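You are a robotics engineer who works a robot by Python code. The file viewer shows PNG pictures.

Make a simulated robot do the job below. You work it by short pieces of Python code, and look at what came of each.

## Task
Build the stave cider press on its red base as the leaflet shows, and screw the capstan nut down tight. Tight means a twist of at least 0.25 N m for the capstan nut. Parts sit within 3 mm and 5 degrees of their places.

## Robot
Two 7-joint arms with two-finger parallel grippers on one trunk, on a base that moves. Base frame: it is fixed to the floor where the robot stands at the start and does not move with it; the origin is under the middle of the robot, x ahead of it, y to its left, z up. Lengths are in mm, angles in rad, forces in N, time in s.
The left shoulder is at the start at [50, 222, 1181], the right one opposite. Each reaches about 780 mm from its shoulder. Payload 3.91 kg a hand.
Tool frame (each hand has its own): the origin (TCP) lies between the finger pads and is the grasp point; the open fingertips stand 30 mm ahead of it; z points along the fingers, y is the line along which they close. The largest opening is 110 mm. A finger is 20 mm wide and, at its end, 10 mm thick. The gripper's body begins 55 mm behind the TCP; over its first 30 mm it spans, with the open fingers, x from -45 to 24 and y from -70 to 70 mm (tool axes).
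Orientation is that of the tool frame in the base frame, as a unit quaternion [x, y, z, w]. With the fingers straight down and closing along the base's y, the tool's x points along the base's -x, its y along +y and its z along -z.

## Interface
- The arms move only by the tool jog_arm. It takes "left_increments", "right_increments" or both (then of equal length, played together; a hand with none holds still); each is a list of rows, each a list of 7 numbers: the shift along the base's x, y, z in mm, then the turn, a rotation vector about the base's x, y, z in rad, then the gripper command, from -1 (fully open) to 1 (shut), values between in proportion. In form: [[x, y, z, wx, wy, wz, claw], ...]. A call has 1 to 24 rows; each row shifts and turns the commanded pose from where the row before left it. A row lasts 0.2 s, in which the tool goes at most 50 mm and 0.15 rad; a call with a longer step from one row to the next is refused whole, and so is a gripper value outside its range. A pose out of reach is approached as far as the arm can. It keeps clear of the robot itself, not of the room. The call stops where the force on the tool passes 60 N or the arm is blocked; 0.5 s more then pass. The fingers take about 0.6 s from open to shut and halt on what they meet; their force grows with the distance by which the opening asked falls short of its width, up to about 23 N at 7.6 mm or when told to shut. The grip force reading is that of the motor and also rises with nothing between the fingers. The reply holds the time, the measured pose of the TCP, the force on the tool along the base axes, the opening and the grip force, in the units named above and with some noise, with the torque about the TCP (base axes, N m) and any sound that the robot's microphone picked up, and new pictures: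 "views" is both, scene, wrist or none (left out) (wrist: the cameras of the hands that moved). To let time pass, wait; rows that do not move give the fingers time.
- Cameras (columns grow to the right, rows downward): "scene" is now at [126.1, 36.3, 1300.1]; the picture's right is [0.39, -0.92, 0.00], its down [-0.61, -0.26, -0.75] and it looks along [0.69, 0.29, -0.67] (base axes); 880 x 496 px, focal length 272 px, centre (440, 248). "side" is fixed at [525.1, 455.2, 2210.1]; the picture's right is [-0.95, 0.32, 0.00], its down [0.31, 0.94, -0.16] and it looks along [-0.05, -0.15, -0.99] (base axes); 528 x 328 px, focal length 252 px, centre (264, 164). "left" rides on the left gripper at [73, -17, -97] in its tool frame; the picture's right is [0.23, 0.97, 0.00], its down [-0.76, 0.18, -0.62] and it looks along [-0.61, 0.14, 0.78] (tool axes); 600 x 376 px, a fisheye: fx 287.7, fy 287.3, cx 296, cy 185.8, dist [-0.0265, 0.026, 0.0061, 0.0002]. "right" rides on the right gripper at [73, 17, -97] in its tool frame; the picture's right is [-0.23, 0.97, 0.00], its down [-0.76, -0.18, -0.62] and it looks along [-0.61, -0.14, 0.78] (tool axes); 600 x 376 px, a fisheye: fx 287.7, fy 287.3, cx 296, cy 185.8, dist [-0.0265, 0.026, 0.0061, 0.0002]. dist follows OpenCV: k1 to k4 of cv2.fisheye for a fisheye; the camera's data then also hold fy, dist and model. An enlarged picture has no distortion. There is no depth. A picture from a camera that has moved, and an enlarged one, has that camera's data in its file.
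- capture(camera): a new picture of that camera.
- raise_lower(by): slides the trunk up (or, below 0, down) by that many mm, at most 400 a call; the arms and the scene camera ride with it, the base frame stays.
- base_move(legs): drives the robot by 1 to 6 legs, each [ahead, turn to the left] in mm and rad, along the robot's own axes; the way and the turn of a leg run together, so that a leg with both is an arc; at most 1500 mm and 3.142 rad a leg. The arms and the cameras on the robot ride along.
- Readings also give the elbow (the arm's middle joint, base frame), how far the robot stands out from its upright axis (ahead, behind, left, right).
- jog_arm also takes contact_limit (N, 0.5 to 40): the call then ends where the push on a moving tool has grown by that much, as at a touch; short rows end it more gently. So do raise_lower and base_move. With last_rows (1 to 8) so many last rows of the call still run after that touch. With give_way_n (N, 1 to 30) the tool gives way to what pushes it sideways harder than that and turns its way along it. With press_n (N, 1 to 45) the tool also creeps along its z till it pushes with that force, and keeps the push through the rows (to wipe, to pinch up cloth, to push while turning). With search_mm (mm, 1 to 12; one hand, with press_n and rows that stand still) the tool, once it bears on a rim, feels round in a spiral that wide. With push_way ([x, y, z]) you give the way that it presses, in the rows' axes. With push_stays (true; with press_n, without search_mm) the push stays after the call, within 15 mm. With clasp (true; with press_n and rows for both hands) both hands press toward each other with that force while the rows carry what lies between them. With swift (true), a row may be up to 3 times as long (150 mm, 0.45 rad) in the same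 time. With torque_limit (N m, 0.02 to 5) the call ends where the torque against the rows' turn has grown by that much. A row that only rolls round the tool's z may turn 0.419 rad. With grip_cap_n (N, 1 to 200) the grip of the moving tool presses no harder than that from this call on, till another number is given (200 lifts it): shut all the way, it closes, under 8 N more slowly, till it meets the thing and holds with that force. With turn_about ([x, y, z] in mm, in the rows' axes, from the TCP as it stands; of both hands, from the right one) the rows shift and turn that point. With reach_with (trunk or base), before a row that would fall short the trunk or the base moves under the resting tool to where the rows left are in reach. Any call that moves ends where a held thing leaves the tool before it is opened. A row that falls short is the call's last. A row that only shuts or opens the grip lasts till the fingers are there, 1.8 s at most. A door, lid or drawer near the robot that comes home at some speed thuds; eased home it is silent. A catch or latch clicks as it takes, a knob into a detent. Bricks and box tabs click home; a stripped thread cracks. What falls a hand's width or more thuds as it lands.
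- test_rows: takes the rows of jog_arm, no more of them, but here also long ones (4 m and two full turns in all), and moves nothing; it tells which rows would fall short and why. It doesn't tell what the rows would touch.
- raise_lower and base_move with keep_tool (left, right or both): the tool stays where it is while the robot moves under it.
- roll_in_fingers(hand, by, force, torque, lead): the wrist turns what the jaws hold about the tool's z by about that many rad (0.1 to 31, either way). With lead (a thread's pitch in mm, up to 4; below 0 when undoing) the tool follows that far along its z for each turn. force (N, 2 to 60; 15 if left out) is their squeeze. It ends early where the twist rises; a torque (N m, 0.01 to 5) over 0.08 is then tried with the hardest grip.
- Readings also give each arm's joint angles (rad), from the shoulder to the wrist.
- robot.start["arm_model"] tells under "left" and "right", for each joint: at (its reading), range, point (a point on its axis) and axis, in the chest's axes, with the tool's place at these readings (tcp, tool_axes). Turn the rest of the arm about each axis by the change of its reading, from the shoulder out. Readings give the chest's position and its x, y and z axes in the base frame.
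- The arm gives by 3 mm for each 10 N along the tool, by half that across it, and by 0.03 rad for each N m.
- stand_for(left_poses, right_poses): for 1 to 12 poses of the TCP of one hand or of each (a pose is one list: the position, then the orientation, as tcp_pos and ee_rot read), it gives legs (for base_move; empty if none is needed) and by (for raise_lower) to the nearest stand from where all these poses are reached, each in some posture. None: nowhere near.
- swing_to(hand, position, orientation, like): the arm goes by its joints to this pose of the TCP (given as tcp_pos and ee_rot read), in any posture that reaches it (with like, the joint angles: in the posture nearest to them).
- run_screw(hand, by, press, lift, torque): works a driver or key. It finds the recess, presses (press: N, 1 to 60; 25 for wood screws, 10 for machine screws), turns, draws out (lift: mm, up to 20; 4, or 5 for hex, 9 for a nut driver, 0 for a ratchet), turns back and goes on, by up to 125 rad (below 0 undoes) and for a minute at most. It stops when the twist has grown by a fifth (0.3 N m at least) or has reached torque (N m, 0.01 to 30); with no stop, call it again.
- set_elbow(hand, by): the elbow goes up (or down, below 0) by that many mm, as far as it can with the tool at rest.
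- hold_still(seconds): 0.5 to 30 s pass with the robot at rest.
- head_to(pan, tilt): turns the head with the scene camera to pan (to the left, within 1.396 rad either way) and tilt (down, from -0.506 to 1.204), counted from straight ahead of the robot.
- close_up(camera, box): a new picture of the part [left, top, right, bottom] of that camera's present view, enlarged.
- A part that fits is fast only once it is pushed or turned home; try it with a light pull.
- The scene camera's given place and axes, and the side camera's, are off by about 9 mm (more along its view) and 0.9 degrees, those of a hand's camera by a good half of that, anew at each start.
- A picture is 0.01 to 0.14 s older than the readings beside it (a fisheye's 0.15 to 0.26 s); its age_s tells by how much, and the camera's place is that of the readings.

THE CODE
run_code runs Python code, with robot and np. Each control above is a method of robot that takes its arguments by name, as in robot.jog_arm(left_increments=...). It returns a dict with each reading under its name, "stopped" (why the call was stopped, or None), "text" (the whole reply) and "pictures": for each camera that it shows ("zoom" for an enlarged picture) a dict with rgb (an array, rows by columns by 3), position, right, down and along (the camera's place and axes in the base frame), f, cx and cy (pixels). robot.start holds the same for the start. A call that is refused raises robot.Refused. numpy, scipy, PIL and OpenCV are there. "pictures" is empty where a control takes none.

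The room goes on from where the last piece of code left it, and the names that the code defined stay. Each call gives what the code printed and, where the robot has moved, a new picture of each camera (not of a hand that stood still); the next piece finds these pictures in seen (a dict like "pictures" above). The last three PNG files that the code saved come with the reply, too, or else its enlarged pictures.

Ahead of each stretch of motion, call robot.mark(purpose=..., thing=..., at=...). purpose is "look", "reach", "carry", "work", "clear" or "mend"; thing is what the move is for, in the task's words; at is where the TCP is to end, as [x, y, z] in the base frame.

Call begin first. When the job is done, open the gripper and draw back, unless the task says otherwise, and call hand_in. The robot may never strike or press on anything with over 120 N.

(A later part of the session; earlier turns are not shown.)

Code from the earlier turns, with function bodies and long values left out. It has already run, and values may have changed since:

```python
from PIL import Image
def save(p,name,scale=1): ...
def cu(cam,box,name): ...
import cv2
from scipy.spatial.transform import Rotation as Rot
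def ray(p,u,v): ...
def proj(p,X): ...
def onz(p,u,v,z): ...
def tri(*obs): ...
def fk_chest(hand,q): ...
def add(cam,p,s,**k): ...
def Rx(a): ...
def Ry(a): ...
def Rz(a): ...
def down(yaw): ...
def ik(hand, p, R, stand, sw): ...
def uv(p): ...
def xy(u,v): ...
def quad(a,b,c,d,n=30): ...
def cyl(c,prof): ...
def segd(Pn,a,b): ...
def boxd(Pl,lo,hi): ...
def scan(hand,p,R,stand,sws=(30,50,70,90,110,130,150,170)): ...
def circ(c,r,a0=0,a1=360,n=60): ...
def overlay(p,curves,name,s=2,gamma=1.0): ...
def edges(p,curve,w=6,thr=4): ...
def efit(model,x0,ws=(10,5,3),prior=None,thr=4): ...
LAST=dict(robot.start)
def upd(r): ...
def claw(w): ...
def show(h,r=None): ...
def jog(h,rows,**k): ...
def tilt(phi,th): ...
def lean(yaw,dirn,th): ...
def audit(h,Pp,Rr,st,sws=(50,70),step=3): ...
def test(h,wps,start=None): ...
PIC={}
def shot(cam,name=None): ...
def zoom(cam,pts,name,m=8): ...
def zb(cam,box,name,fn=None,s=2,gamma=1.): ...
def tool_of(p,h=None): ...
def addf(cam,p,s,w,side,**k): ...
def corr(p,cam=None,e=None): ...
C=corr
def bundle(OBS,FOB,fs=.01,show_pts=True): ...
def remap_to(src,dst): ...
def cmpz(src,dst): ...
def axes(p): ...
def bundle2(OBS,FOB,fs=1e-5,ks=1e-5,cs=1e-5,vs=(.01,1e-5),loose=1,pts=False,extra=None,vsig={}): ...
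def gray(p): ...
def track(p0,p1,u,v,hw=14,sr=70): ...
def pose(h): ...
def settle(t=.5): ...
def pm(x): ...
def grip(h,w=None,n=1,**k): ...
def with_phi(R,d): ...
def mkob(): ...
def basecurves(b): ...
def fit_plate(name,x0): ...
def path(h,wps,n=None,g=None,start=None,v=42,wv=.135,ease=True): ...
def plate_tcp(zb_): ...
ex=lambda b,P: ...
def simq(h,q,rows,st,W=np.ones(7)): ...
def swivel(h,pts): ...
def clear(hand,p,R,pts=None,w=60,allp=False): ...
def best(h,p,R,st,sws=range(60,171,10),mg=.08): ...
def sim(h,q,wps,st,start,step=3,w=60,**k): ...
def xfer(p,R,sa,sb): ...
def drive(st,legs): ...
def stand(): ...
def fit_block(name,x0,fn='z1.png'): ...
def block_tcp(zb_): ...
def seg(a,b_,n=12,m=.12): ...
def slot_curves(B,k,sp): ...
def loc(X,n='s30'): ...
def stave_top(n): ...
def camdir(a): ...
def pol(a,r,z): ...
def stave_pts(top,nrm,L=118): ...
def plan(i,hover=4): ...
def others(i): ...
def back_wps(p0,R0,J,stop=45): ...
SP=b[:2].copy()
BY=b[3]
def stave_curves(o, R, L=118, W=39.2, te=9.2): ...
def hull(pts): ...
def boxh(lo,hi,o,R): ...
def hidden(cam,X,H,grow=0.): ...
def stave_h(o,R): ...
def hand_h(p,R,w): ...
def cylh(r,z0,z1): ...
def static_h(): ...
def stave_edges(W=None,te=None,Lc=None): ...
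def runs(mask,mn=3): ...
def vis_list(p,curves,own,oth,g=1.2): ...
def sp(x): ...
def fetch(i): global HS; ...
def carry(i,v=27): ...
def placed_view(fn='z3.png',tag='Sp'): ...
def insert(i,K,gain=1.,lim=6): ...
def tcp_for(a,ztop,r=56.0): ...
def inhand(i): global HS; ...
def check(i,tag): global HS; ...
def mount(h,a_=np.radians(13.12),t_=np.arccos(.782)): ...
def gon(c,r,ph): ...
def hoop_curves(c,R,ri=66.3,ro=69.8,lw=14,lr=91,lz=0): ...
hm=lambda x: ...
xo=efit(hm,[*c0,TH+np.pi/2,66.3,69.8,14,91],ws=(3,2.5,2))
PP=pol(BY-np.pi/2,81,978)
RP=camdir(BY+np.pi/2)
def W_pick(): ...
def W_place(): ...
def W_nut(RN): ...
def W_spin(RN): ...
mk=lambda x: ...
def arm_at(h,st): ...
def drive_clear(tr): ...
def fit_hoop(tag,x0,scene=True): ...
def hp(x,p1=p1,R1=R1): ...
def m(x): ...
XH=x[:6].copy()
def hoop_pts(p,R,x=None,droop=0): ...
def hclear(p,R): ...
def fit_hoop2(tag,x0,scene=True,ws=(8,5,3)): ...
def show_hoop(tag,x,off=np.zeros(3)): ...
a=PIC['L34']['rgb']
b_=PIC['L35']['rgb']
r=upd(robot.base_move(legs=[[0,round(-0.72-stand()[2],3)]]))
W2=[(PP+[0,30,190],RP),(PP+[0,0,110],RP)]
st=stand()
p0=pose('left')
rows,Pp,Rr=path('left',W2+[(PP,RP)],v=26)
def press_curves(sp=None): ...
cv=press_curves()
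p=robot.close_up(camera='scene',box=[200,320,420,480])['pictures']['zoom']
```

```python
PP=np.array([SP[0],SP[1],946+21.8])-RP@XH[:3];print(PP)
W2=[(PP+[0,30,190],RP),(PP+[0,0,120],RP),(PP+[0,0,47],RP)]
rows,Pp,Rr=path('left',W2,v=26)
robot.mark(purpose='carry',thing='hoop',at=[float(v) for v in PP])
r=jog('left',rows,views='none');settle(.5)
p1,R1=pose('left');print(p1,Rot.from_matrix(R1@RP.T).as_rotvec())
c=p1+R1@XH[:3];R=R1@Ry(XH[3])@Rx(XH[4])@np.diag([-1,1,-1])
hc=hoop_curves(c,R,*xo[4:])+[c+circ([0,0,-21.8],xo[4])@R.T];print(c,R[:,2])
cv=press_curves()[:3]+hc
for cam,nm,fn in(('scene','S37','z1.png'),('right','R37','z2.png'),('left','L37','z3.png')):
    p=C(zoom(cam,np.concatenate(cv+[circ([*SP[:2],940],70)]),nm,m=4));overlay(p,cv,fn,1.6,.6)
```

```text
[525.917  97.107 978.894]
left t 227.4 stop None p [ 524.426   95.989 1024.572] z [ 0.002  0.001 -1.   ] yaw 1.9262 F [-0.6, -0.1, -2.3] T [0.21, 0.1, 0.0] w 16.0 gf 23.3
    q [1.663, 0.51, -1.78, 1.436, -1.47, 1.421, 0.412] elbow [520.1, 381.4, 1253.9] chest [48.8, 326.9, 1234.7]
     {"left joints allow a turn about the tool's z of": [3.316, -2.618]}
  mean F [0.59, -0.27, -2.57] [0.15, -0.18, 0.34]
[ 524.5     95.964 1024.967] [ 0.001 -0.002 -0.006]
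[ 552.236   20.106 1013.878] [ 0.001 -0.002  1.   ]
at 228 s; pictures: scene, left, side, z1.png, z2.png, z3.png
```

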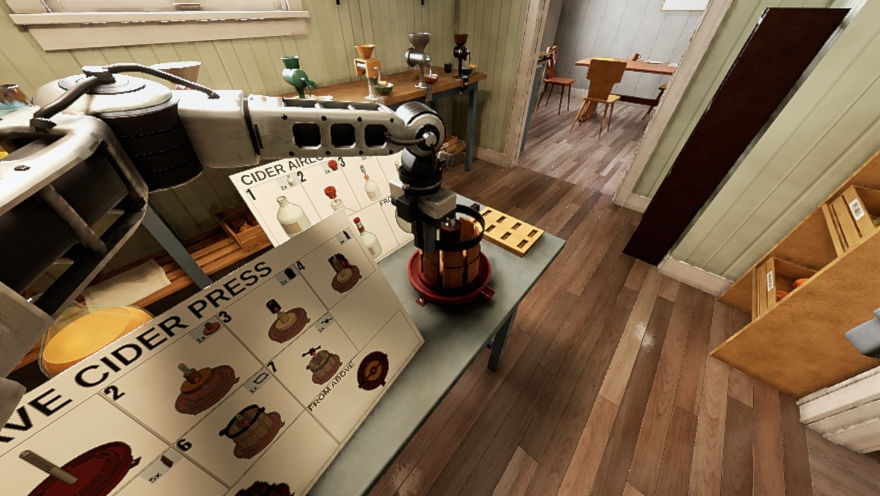

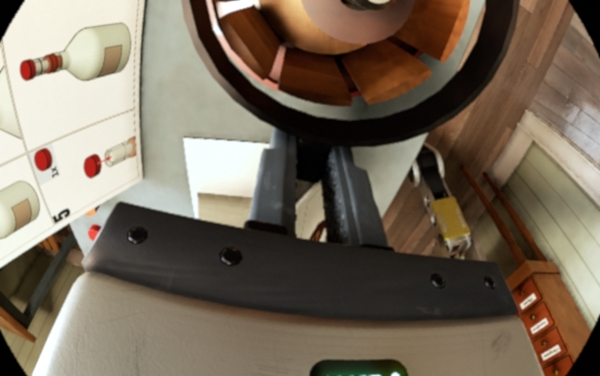

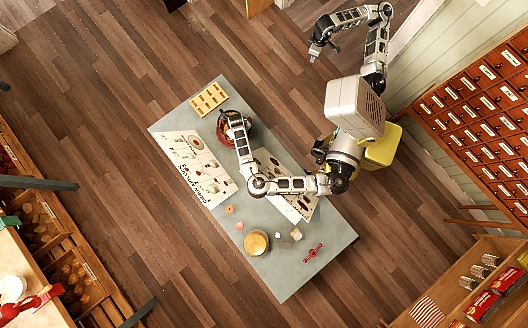

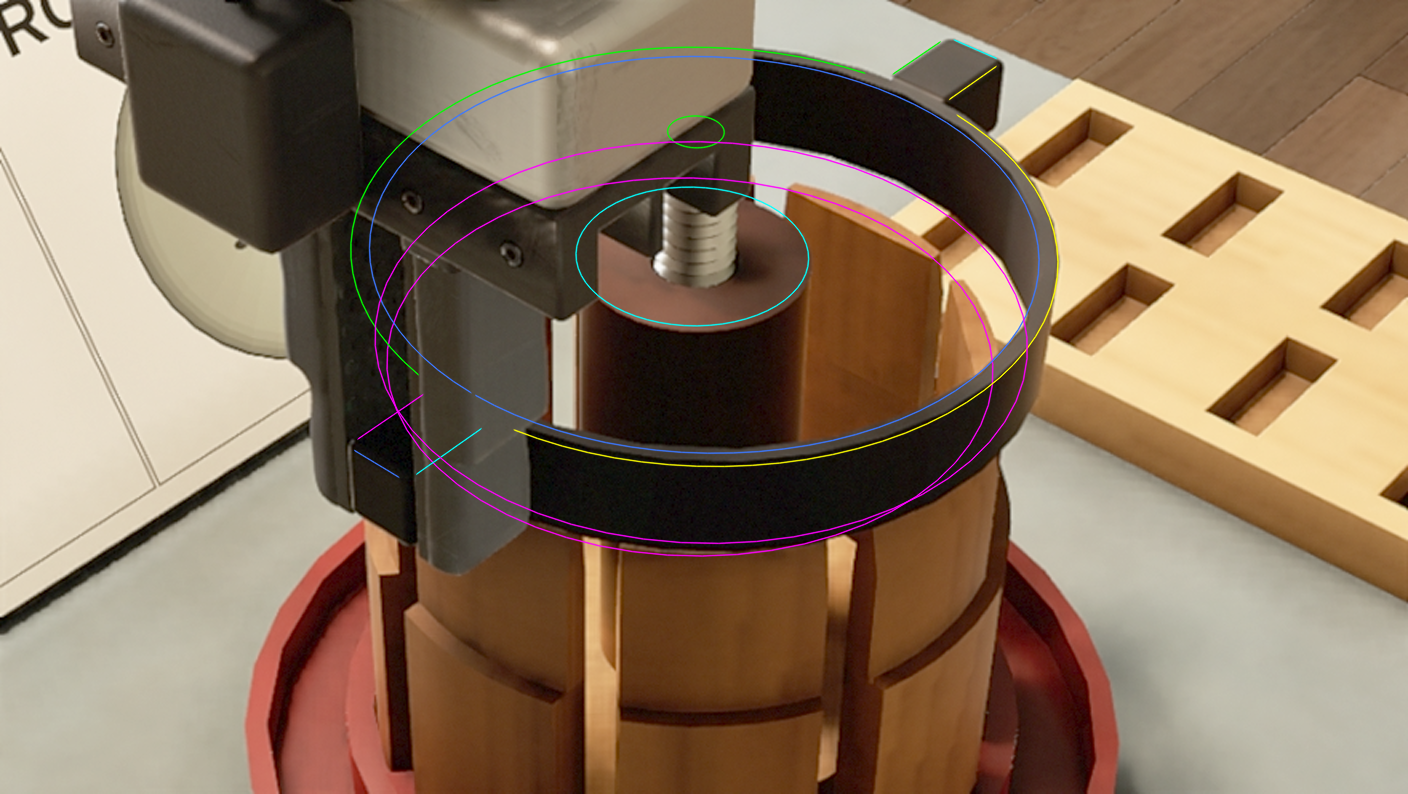

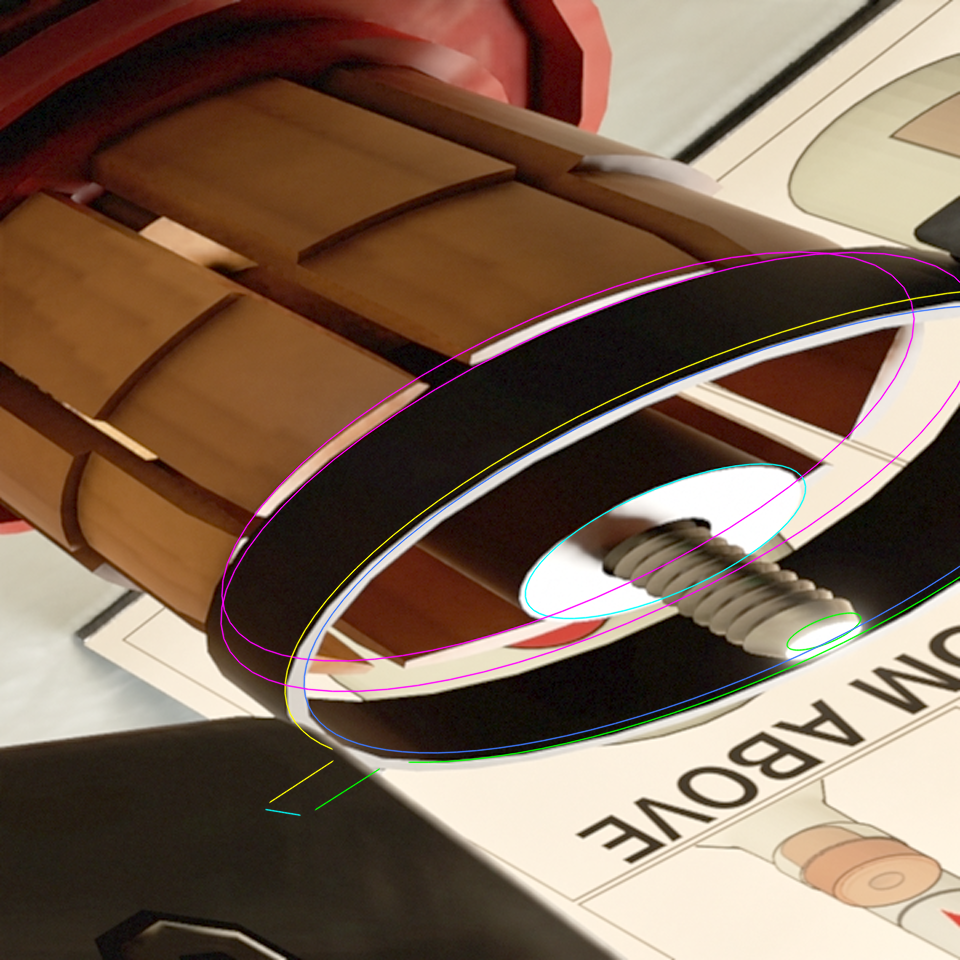

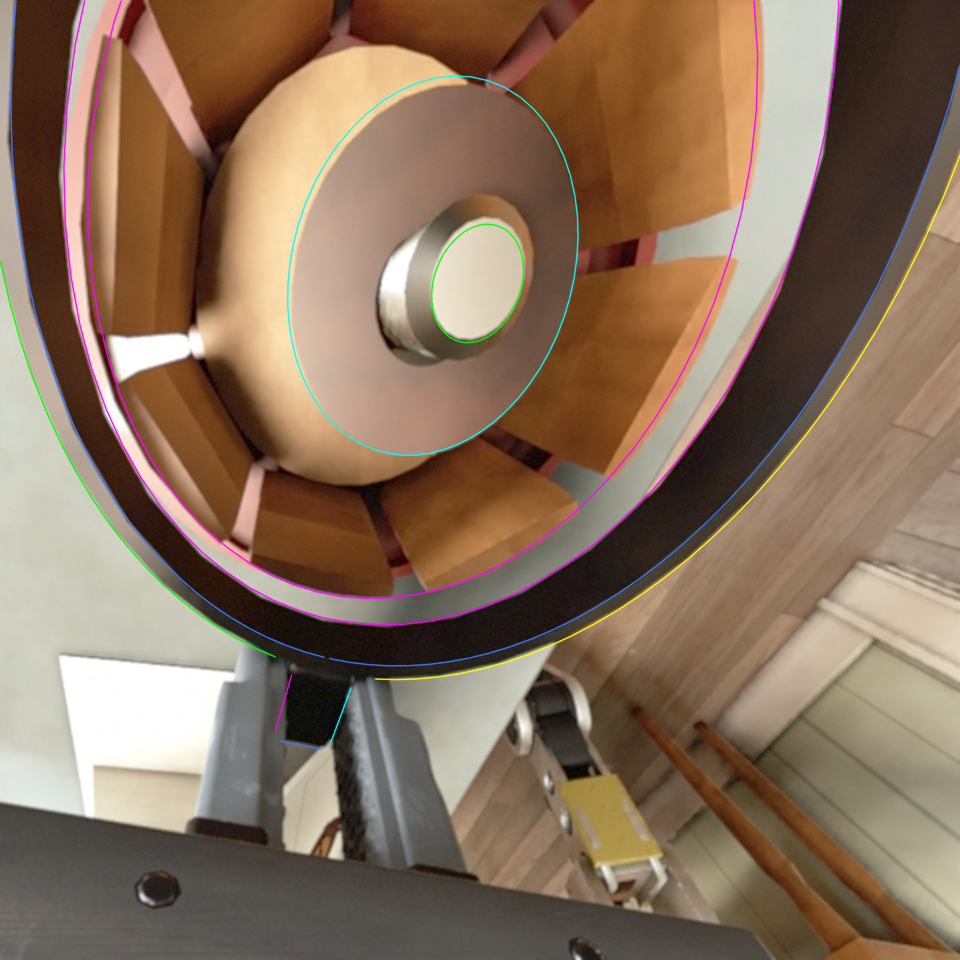

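```python
rows,Pp,Rr=path('left',[(PP+[0,0,41],RP),(PP+[0,0,-2],RP)],v=5,ease=False)
print(rows[:3].round(3),len(rows))
r=jog('left',rows,views='none',contact_limit=4);settle(.5);print(r['text'][:600])
def look_hoop(tag,x=None):
    x=XH if x is None else x
    p1,R1=pose('left');print(p1,Rot.from_matrix(R1@RP.T).as_rotvec())
    c=p1+R1@x[:3];R=R1@Ry(x[3])@Rx(x[4])@np.diag([-1,1,-1])
    hc=hoop_curves(c,R,*xo[4:])+[c+circ([0,0,-21.8],xo[5])@R.T];print(c,R[:,2])
    cv=press_curves()[:3]+hc
    for cam,nm,fn in(('scene','S','z1.png'),('right','R','z2.png'),('left','L','z3.png')):
        p=C(zoom(cam,np.concatenate(cv+[circ([*SP[:2],920],70)]),nm+tag,m=4));overlay(p,cv,fn,1.6,.6)
look_hoop('38')
```

```text
[[ 1.389  1.121 -4.545 -0.     0.001  0.006  1.   ]
 [ 0.027  0.021 -4.665 -0.     0.     0.001  1.   ]
 [ 0.     0.    -4.697  0.     0.     0.     1.   ]] 10
left t 230.2 stop None p [525.047  97.724 977.729] z [ 0.002 -0.003 -1.   ] yaw 1.9359 F [0.2, 0.1, -1.8] T [0.07, -0.04, -0.04] w 16.0 gf 22.7
    q [1.592, 0.499, -1.831, 1.414, -1.515, 1.321, 0.419] elbow [520.2, 379.0, 1237.2] chest [48.8, 327.0, 1235.3]
     {"left joints allow a turn about the tool's z of": [3.316, -2.618]}
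  mean F [0.04, -0.52, -1.47] [0.22, -0.19, -0.21]
t: 230.2
left_tcp_pos: [525.5, 96.3, 977.7]
left_ee_rot: [0.824, -0.566, 0.002, 0.001]
left_contact_force: [0.2, 0.1, -1.8]
left_ft_torque: [0.07, -0.04, -0.04]
left_gripper_width: 16.0
left_finger_force: 22.7
left_joint angles: [1.592, 0.499, -1.831, 1.414, -1.515, 1.321, 0.419]
left_elbow: [520.2, 379.0, 1237.2]
right_tcp_pos: [87.7, -114.4, 1165.8]
right_ee_rot: [0.38, 0.925, -0.001, 0.0]
right_contact_force: [0.3, 1.4, 0.4]
right_ft_torque: [0.0, -0.01, 0.0]
right_gripper_width: 25.8
right_finger_force: 0.0
right_joint angles: [2.04, 1.342, -1.623, 2.18, -1.246, 1.838, -2.199]
right_elbow:
[524.995  97.86  977.795] [-0.002 -0.002  0.002]
[553.359  22.204 966.913] [0.001 0.001 1.   ]
at 231 s; pictures: scene, left, side, z1.png, z2.png, z3.png
```

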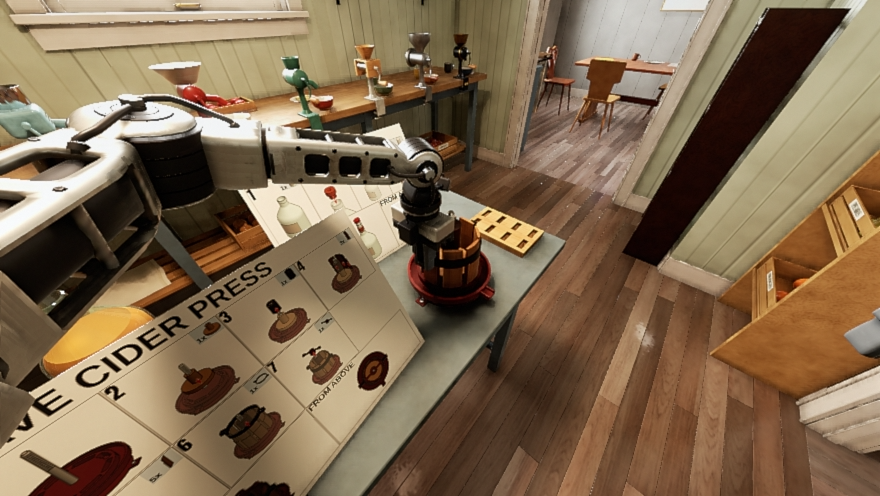

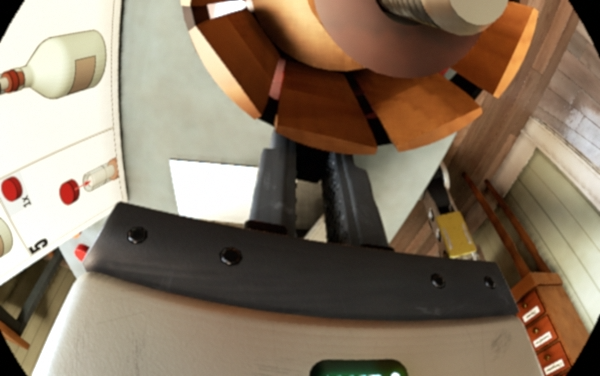

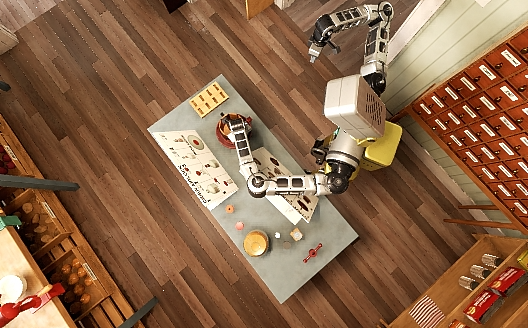

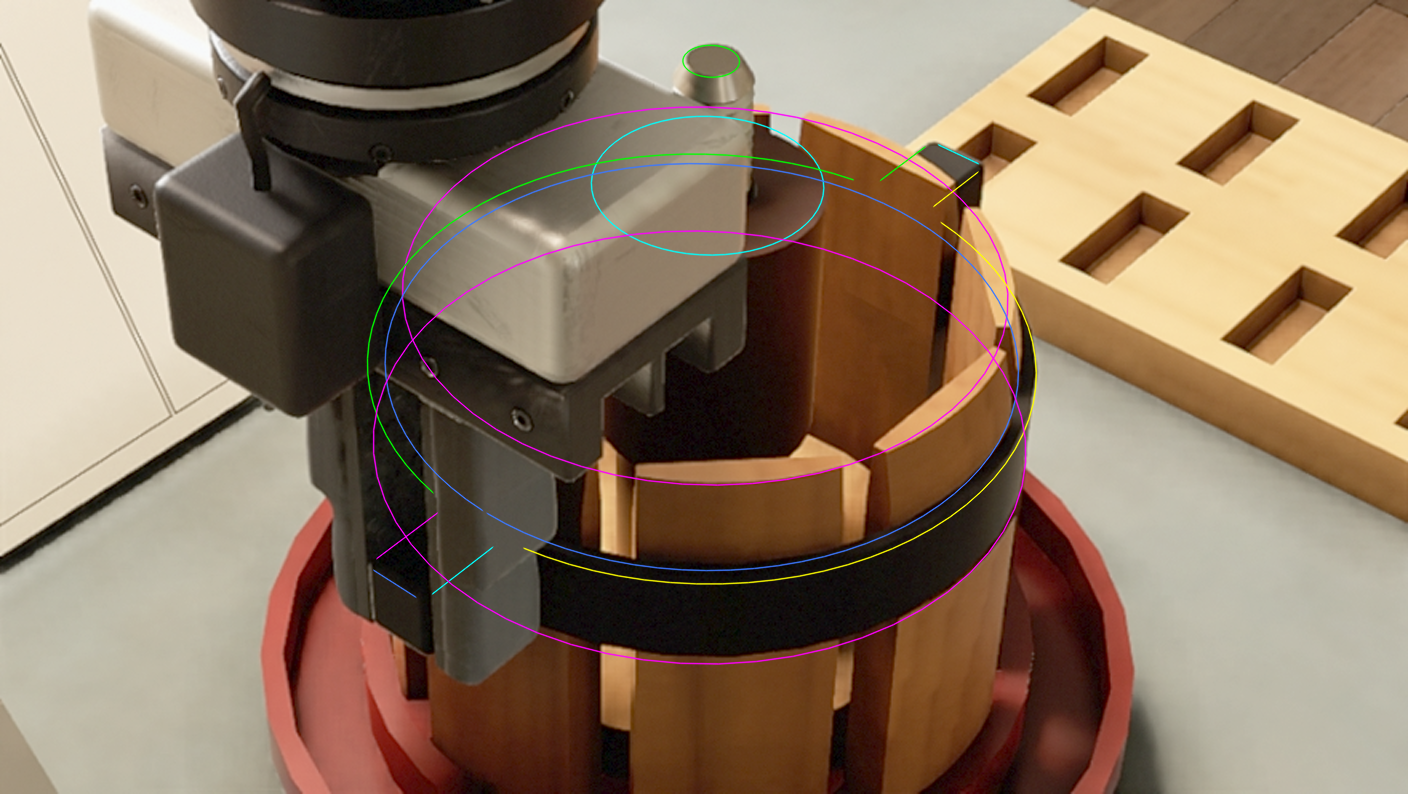

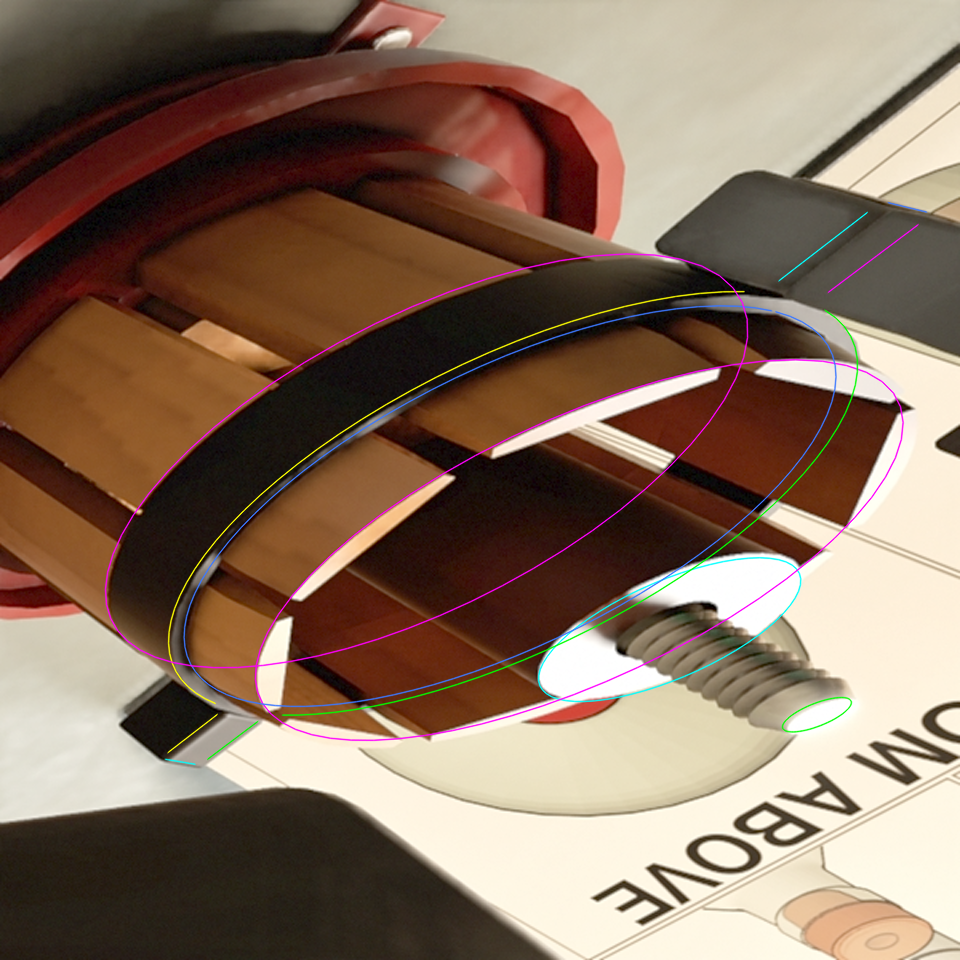

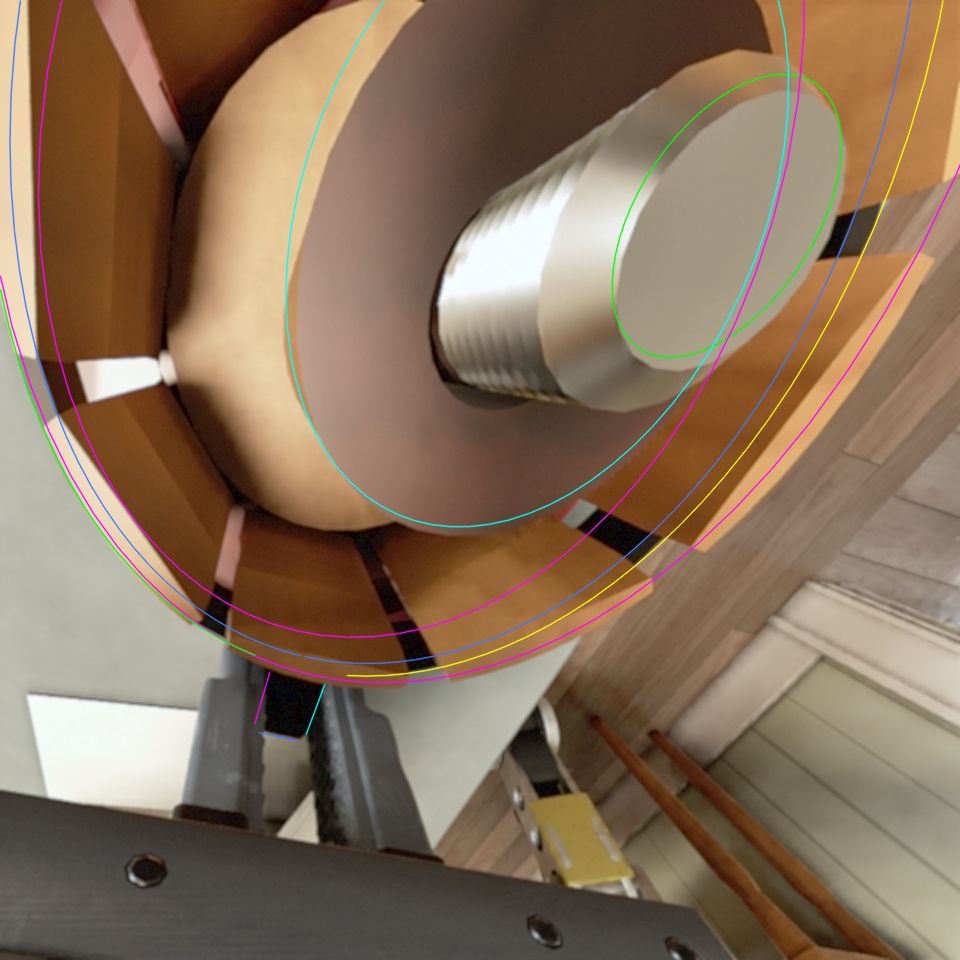

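```python
robot.mark(purpose='work',thing='hoop',at=[float(v) for v in PP-[0,0,3]])
r=jog('left',[[0,0,-1,0,0,0,1]]*3,views='none',contact_limit=4);settle(.5)
look_hoop('39')
for nm,fn in(('S39','z1.png'),('R39','z2.png')): overlay(C(PIC[nm]),[],fn,1.6,.5)
```

```text
left t 231.9 stop stopped in row 3 (left hand): the force on the tool changed by as much as was asked; the commanded pose now lies on the row's line, as far along as the tool got p [525.248  97.818 977.952] z [ 0.001 -0.002 -1.   ] yaw 1.9347 F [-0.2, -0.8, -2.3] T [0.04, -0.01, -0.05] w 16.0 gf 22.8
    q [1.59, 0.499, -1.831, 1.412, -1.515, 1.325, 0.415] elbow [520.2, 379.0, 1237.2] chest [48.7, 327.0, 1235.2]
     {"left joints allow a turn about the tool's z of": [3.316, -2.618], 'stopped in row 3 (left hand)': "the force on the tool changed by as much as was asked; the commanded pose now lies on the row's line, as far along as the tool got"}
  mean F [-0.12, -0.37, -1.49] [-0.32, -0.02, 0.14]
[525.213  97.794 977.952] [-0.002 -0.001  0.002]
[553.599  22.154 967.014] [0.001 0.001 1.   ]
at 232 s; pictures: scene, side, z3.png, z1.png, z2.png
```

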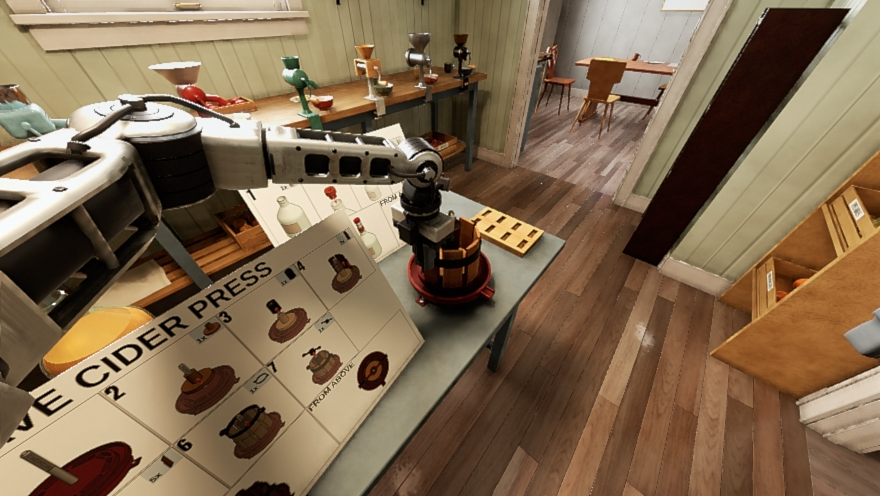

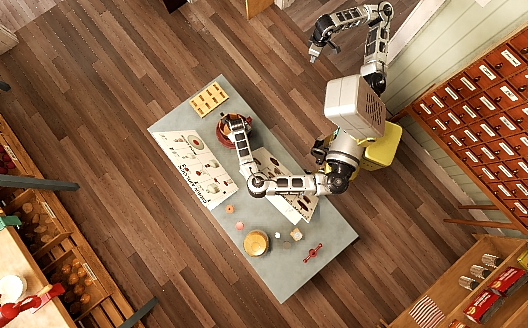

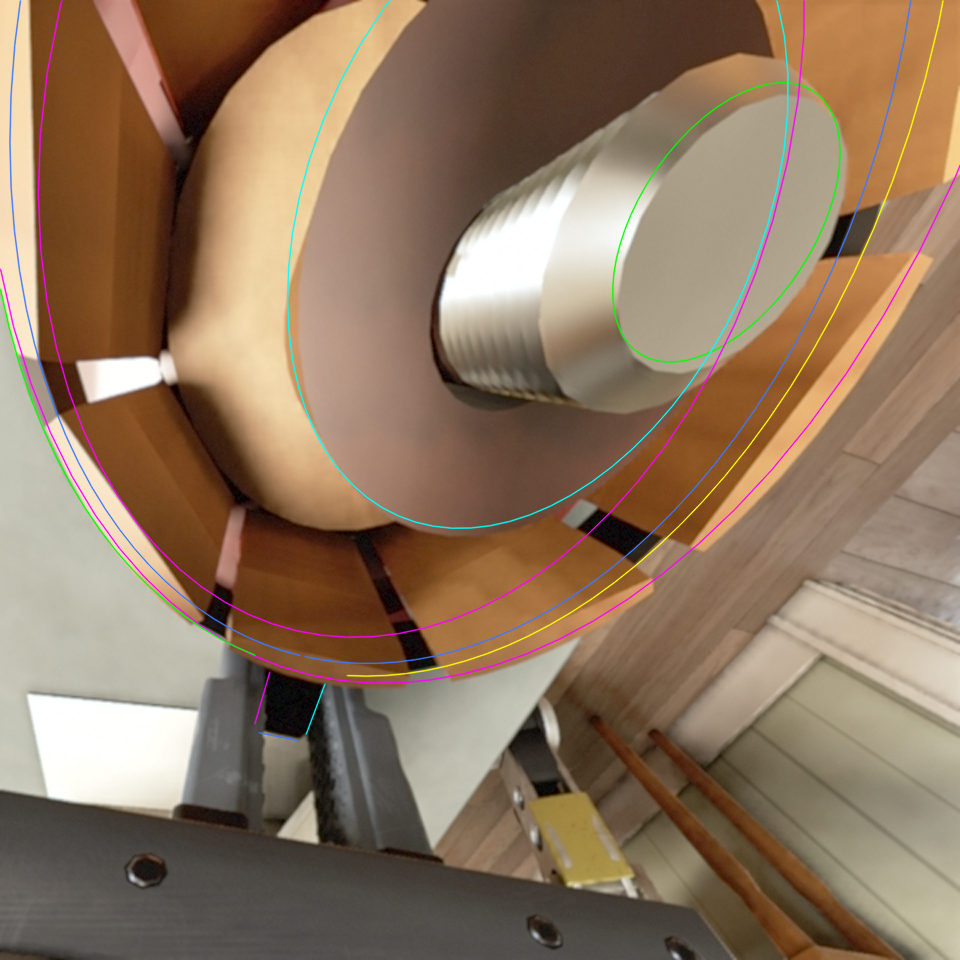

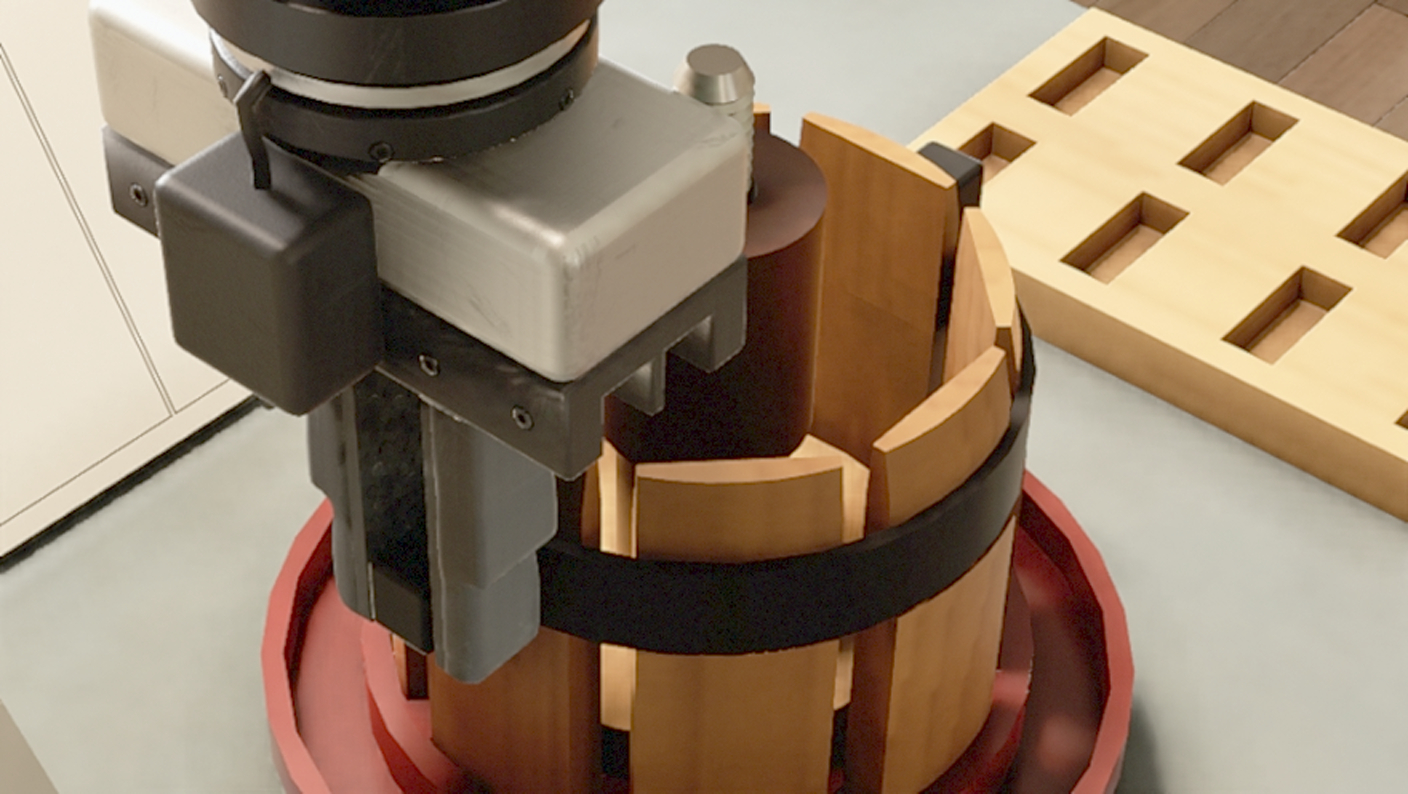

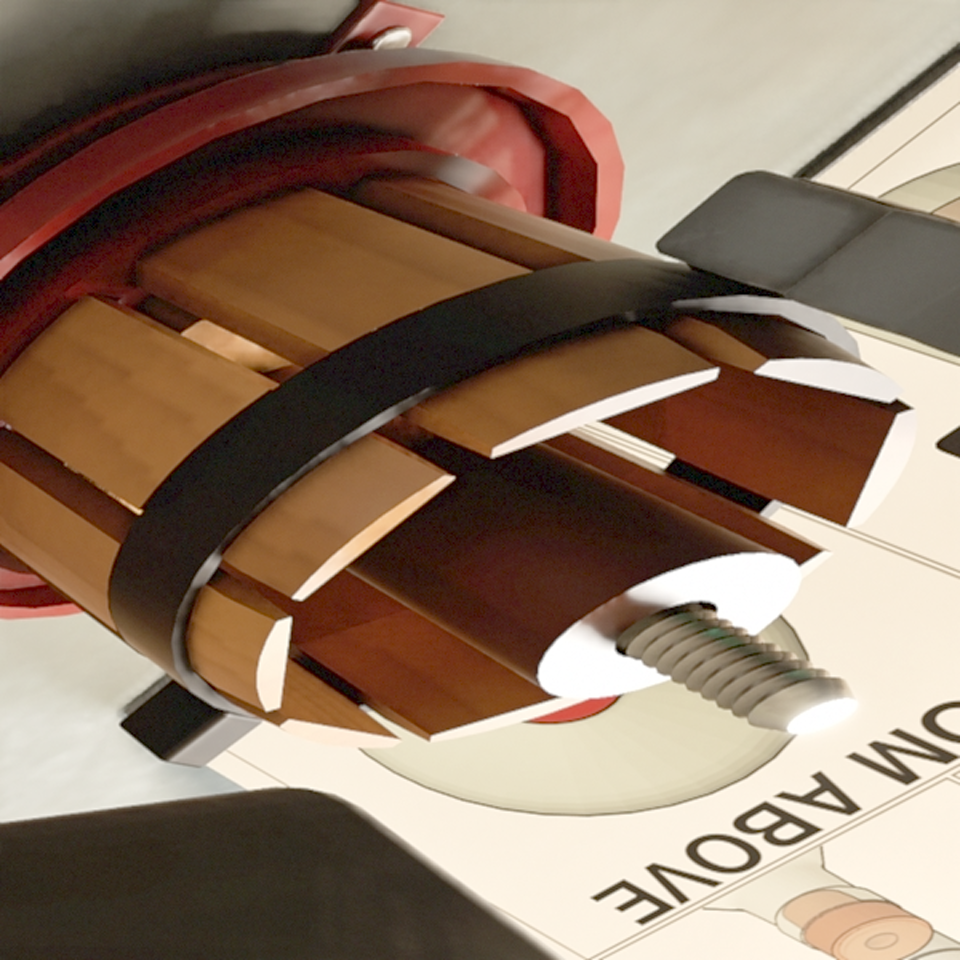

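```python
W3=[(PP+[-1,2,70],RP),([505,130,1160],camdir(-1.)),([480,330,1185],camdir(-.4))]
st=stand();q,e=sim('left',LAST['left_joint angles'],W3,st,pose('left'),step=3,w=56)
robot.mark(purpose='clear',thing='hoop',at=[480,330,1185])
r=grip('left',56,views='none')
rows,Pp,Rr=path('left',W3);r=jog('left',rows,views='none')
Rh=Rz(BY-np.pi/2);c=np.array([SP[0],SP[1],967.5]);hc=hoop_curves(c,Rh,*xo[4:])+[c+circ([0,0,-21.8],xo[5])]
cv=press_curves()[:4]+hc
for cam,nm,fn in(('scene','S40','z1.png'),('right','R40','z2.png'),('side','T40','z3.png')):
    p=C(zoom(cam,np.concatenate(cv+[circ([*SP[:2],850],115)]),nm,m=4));overlay(p,cv,fn,1.6,.6)
```

```text
0 [525.  98. 985.] [ 1.6   0.5  -1.83  1.42 -1.51  1.34  0.42] sw 102 ez 1239 (45, 'leaf', 'back') err 0.0
   3 [ 523.  102. 1077.] [ 1.76  0.53 -1.76  1.46 -1.4   1.51  0.46] sw 100 ez 1282 (65, 'leaf', 'back') err 0.0
   6 [ 501.  143. 1165.] [ 1.94  0.64 -1.7   1.62 -1.27  1.66  0.77] sw 98 ez 1324 (58, 'leaf', 'fing') err 0.0
   9 [ 486.  252. 1181.] [ 2.07  0.98 -1.7   1.97 -1.2   1.73  1.14] sw 94 ez 1320 (47, 'leaf', 'fing') err 0.0
   12 [ 480.  330. 1184.] [ 2.15  1.25 -1.69  2.15 -1.18  1.82  1.26] sw 86 ez 1294 (48, 'leaf', 'fing') err 0.0
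 rows 13 min clear (45, 'leaf', 'back') leaf-arm 59 margin j6 0.18 err 0.0 sw 86
left t 233.0 stop None p [525.137  97.616 978.056] z [ 0.001 -0.002 -1.   ] yaw 1.9348 F [0.1, -0.3, -0.3] T [-0.03, -0.01, 0.02] w 55.6 gf 0.1
    q [1.59, 0.497, -1.831, 1.41, -1.513, 1.325, 0.415] elbow [517.7, 379.0, 1234.5] chest [48.6, 327.0, 1235.3]
     {'left_mean force': [0.01, -0.48, -0.64], 'right_mean force': [0.12, -0.4, 0.37], "left joints allow a turn about the tool's z of": [3.316, -2.618]}
left t 236.1 stop None p [ 484.619  328.923 1184.222] z [-0.006 -0.002 -1.   ] yaw 2.7451 F [0.8, -0.1, -0.1] T [-0.04, -0.01, -0.01] w 55.6 gf 0.1
    q [2.119, 1.251, -1.663, 2.142, -1.182, 1.831, 1.255] elbow [485.6, 604.3, 1291.9] chest [48.6, 326.9, 1234.6]
     {"left joints allow a turn about the tool's z of": [4.189, -1.745]}
at 236 s; pictures: scene, left, side, z1.png, z2.png, z3.png
```

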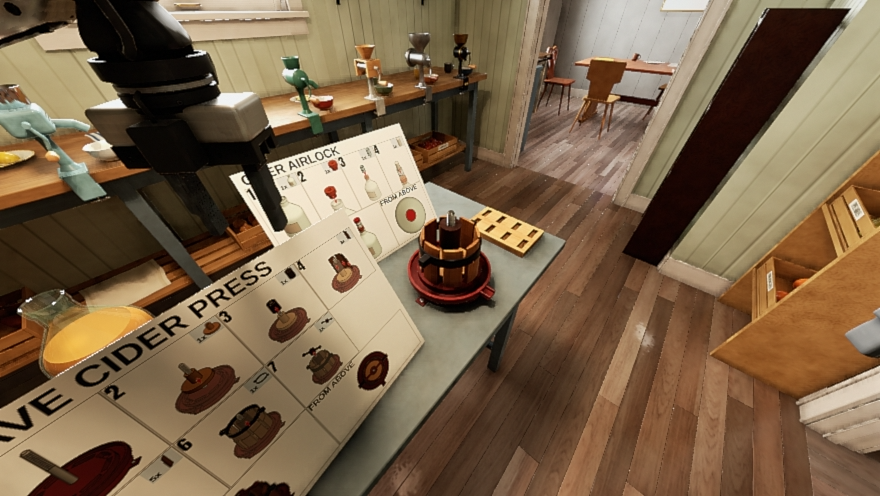

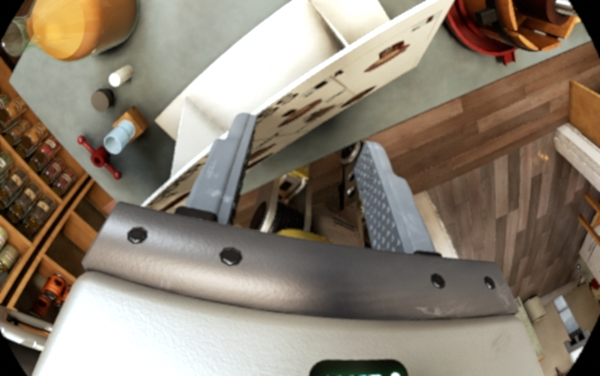

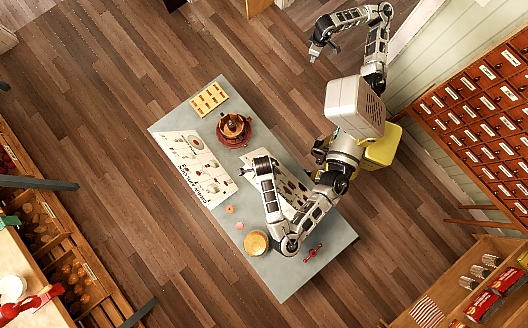

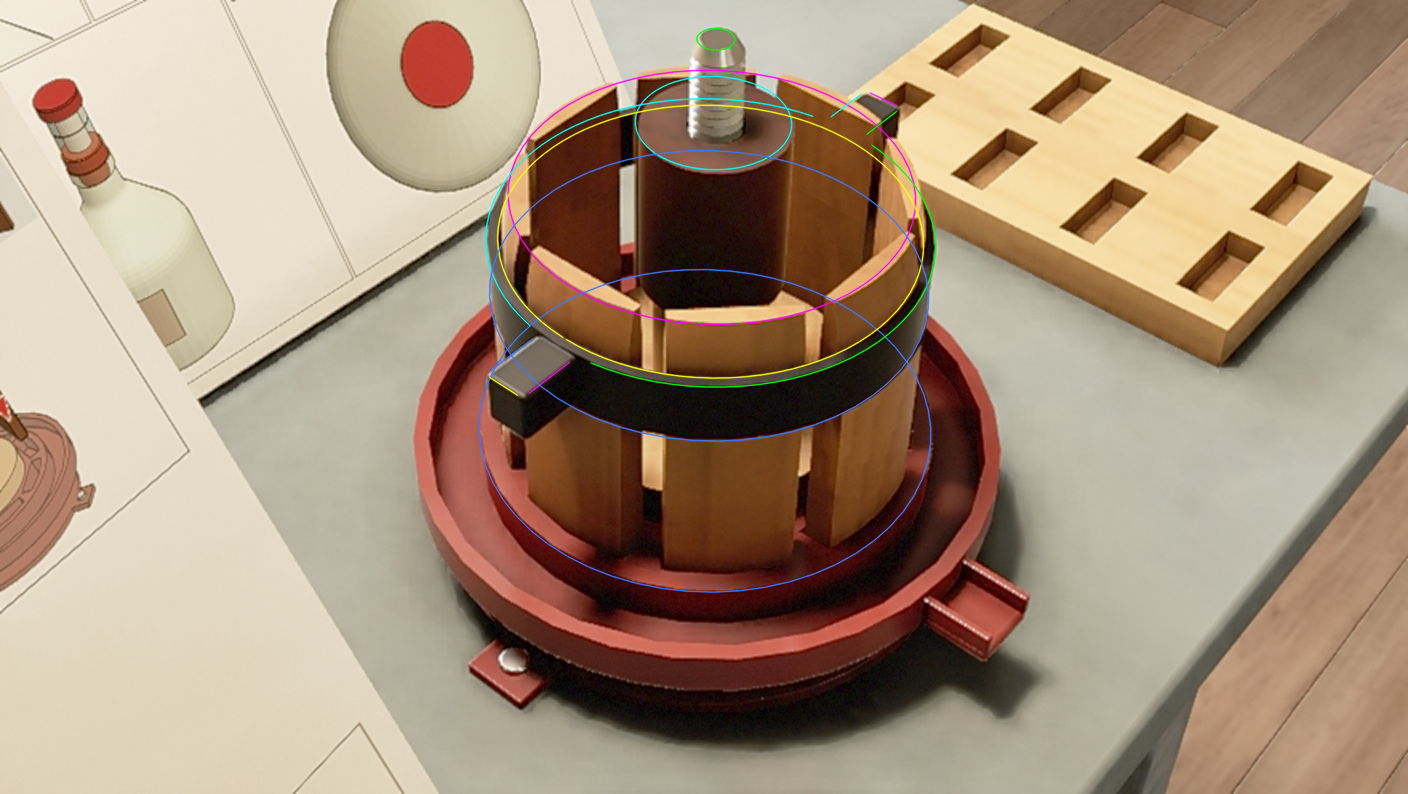

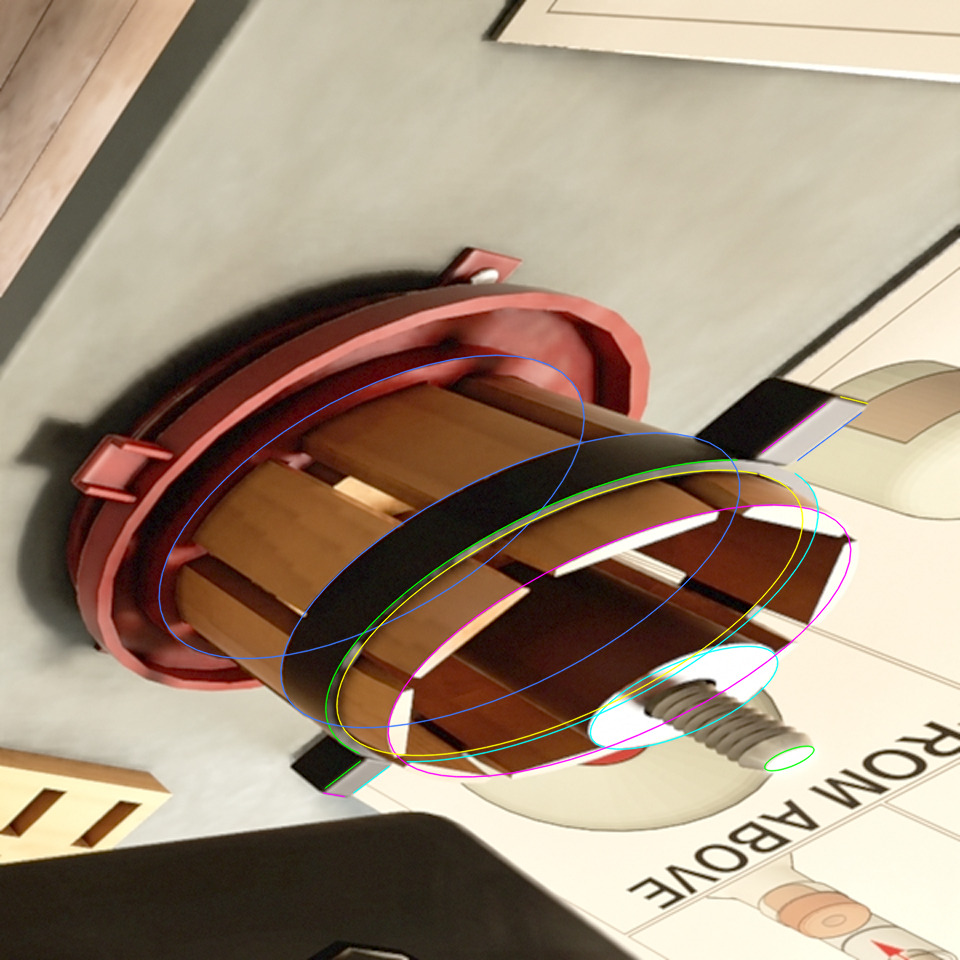

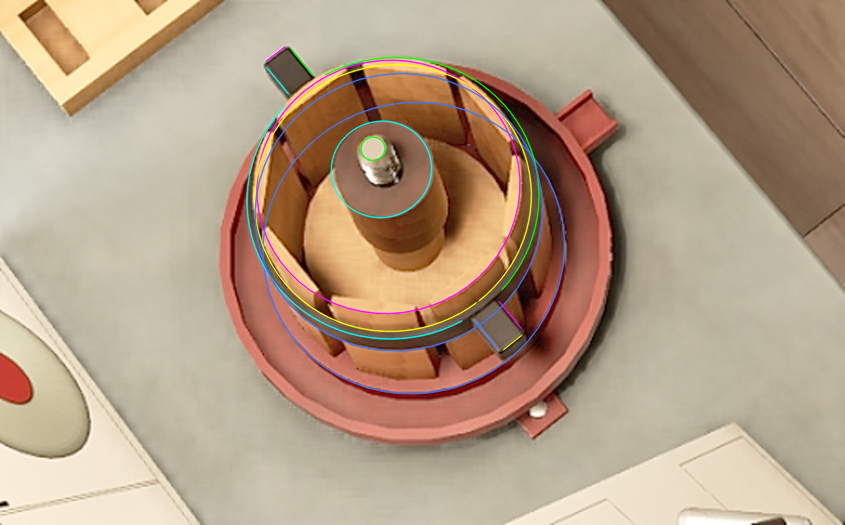

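```python
sp_=[circ([SP[0],SP[1],z],8) for z in (1009,1018,1027,1034)]
p=C(zoom('right',np.concatenate(sp_),'R41',m=8));overlay(p,[],'a.png',1.3,.9);overlay(p,[seg([*SP[:2],1009],[*SP[:2],1038])]+[circ([SP[0],SP[1],z],8,170,220) for z in np.arange(1009,1039,3)],'b.png',1.3,.9)
A=np.concatenate([np.array(Image.open(f)) for f in('a.png','b.png')],1);Image.fromarray(A).save('z1.png')
p=C(zoom('scene',np.concatenate(sp_),'S41',m=8));overlay(p,[],'z2.png',1.3,1)
a=PIC['L32_nut']['rgb'];b_=PIC['S32_nut']['rgb'];print(a.shape,b_.shape)
b2=cv2.resize(b_,None,fx=a.shape[0]/b_.shape[0],fy=a.shape[0]/b_.shape[0]);Image.fromarray(np.concatenate([a,b2[:a.shape[0]]],1)).save('z3.png')
```

```text
(600, 600, 3) (496, 880, 3)
at 236 s; pictures: z1.png, z2.png, z3.png
```

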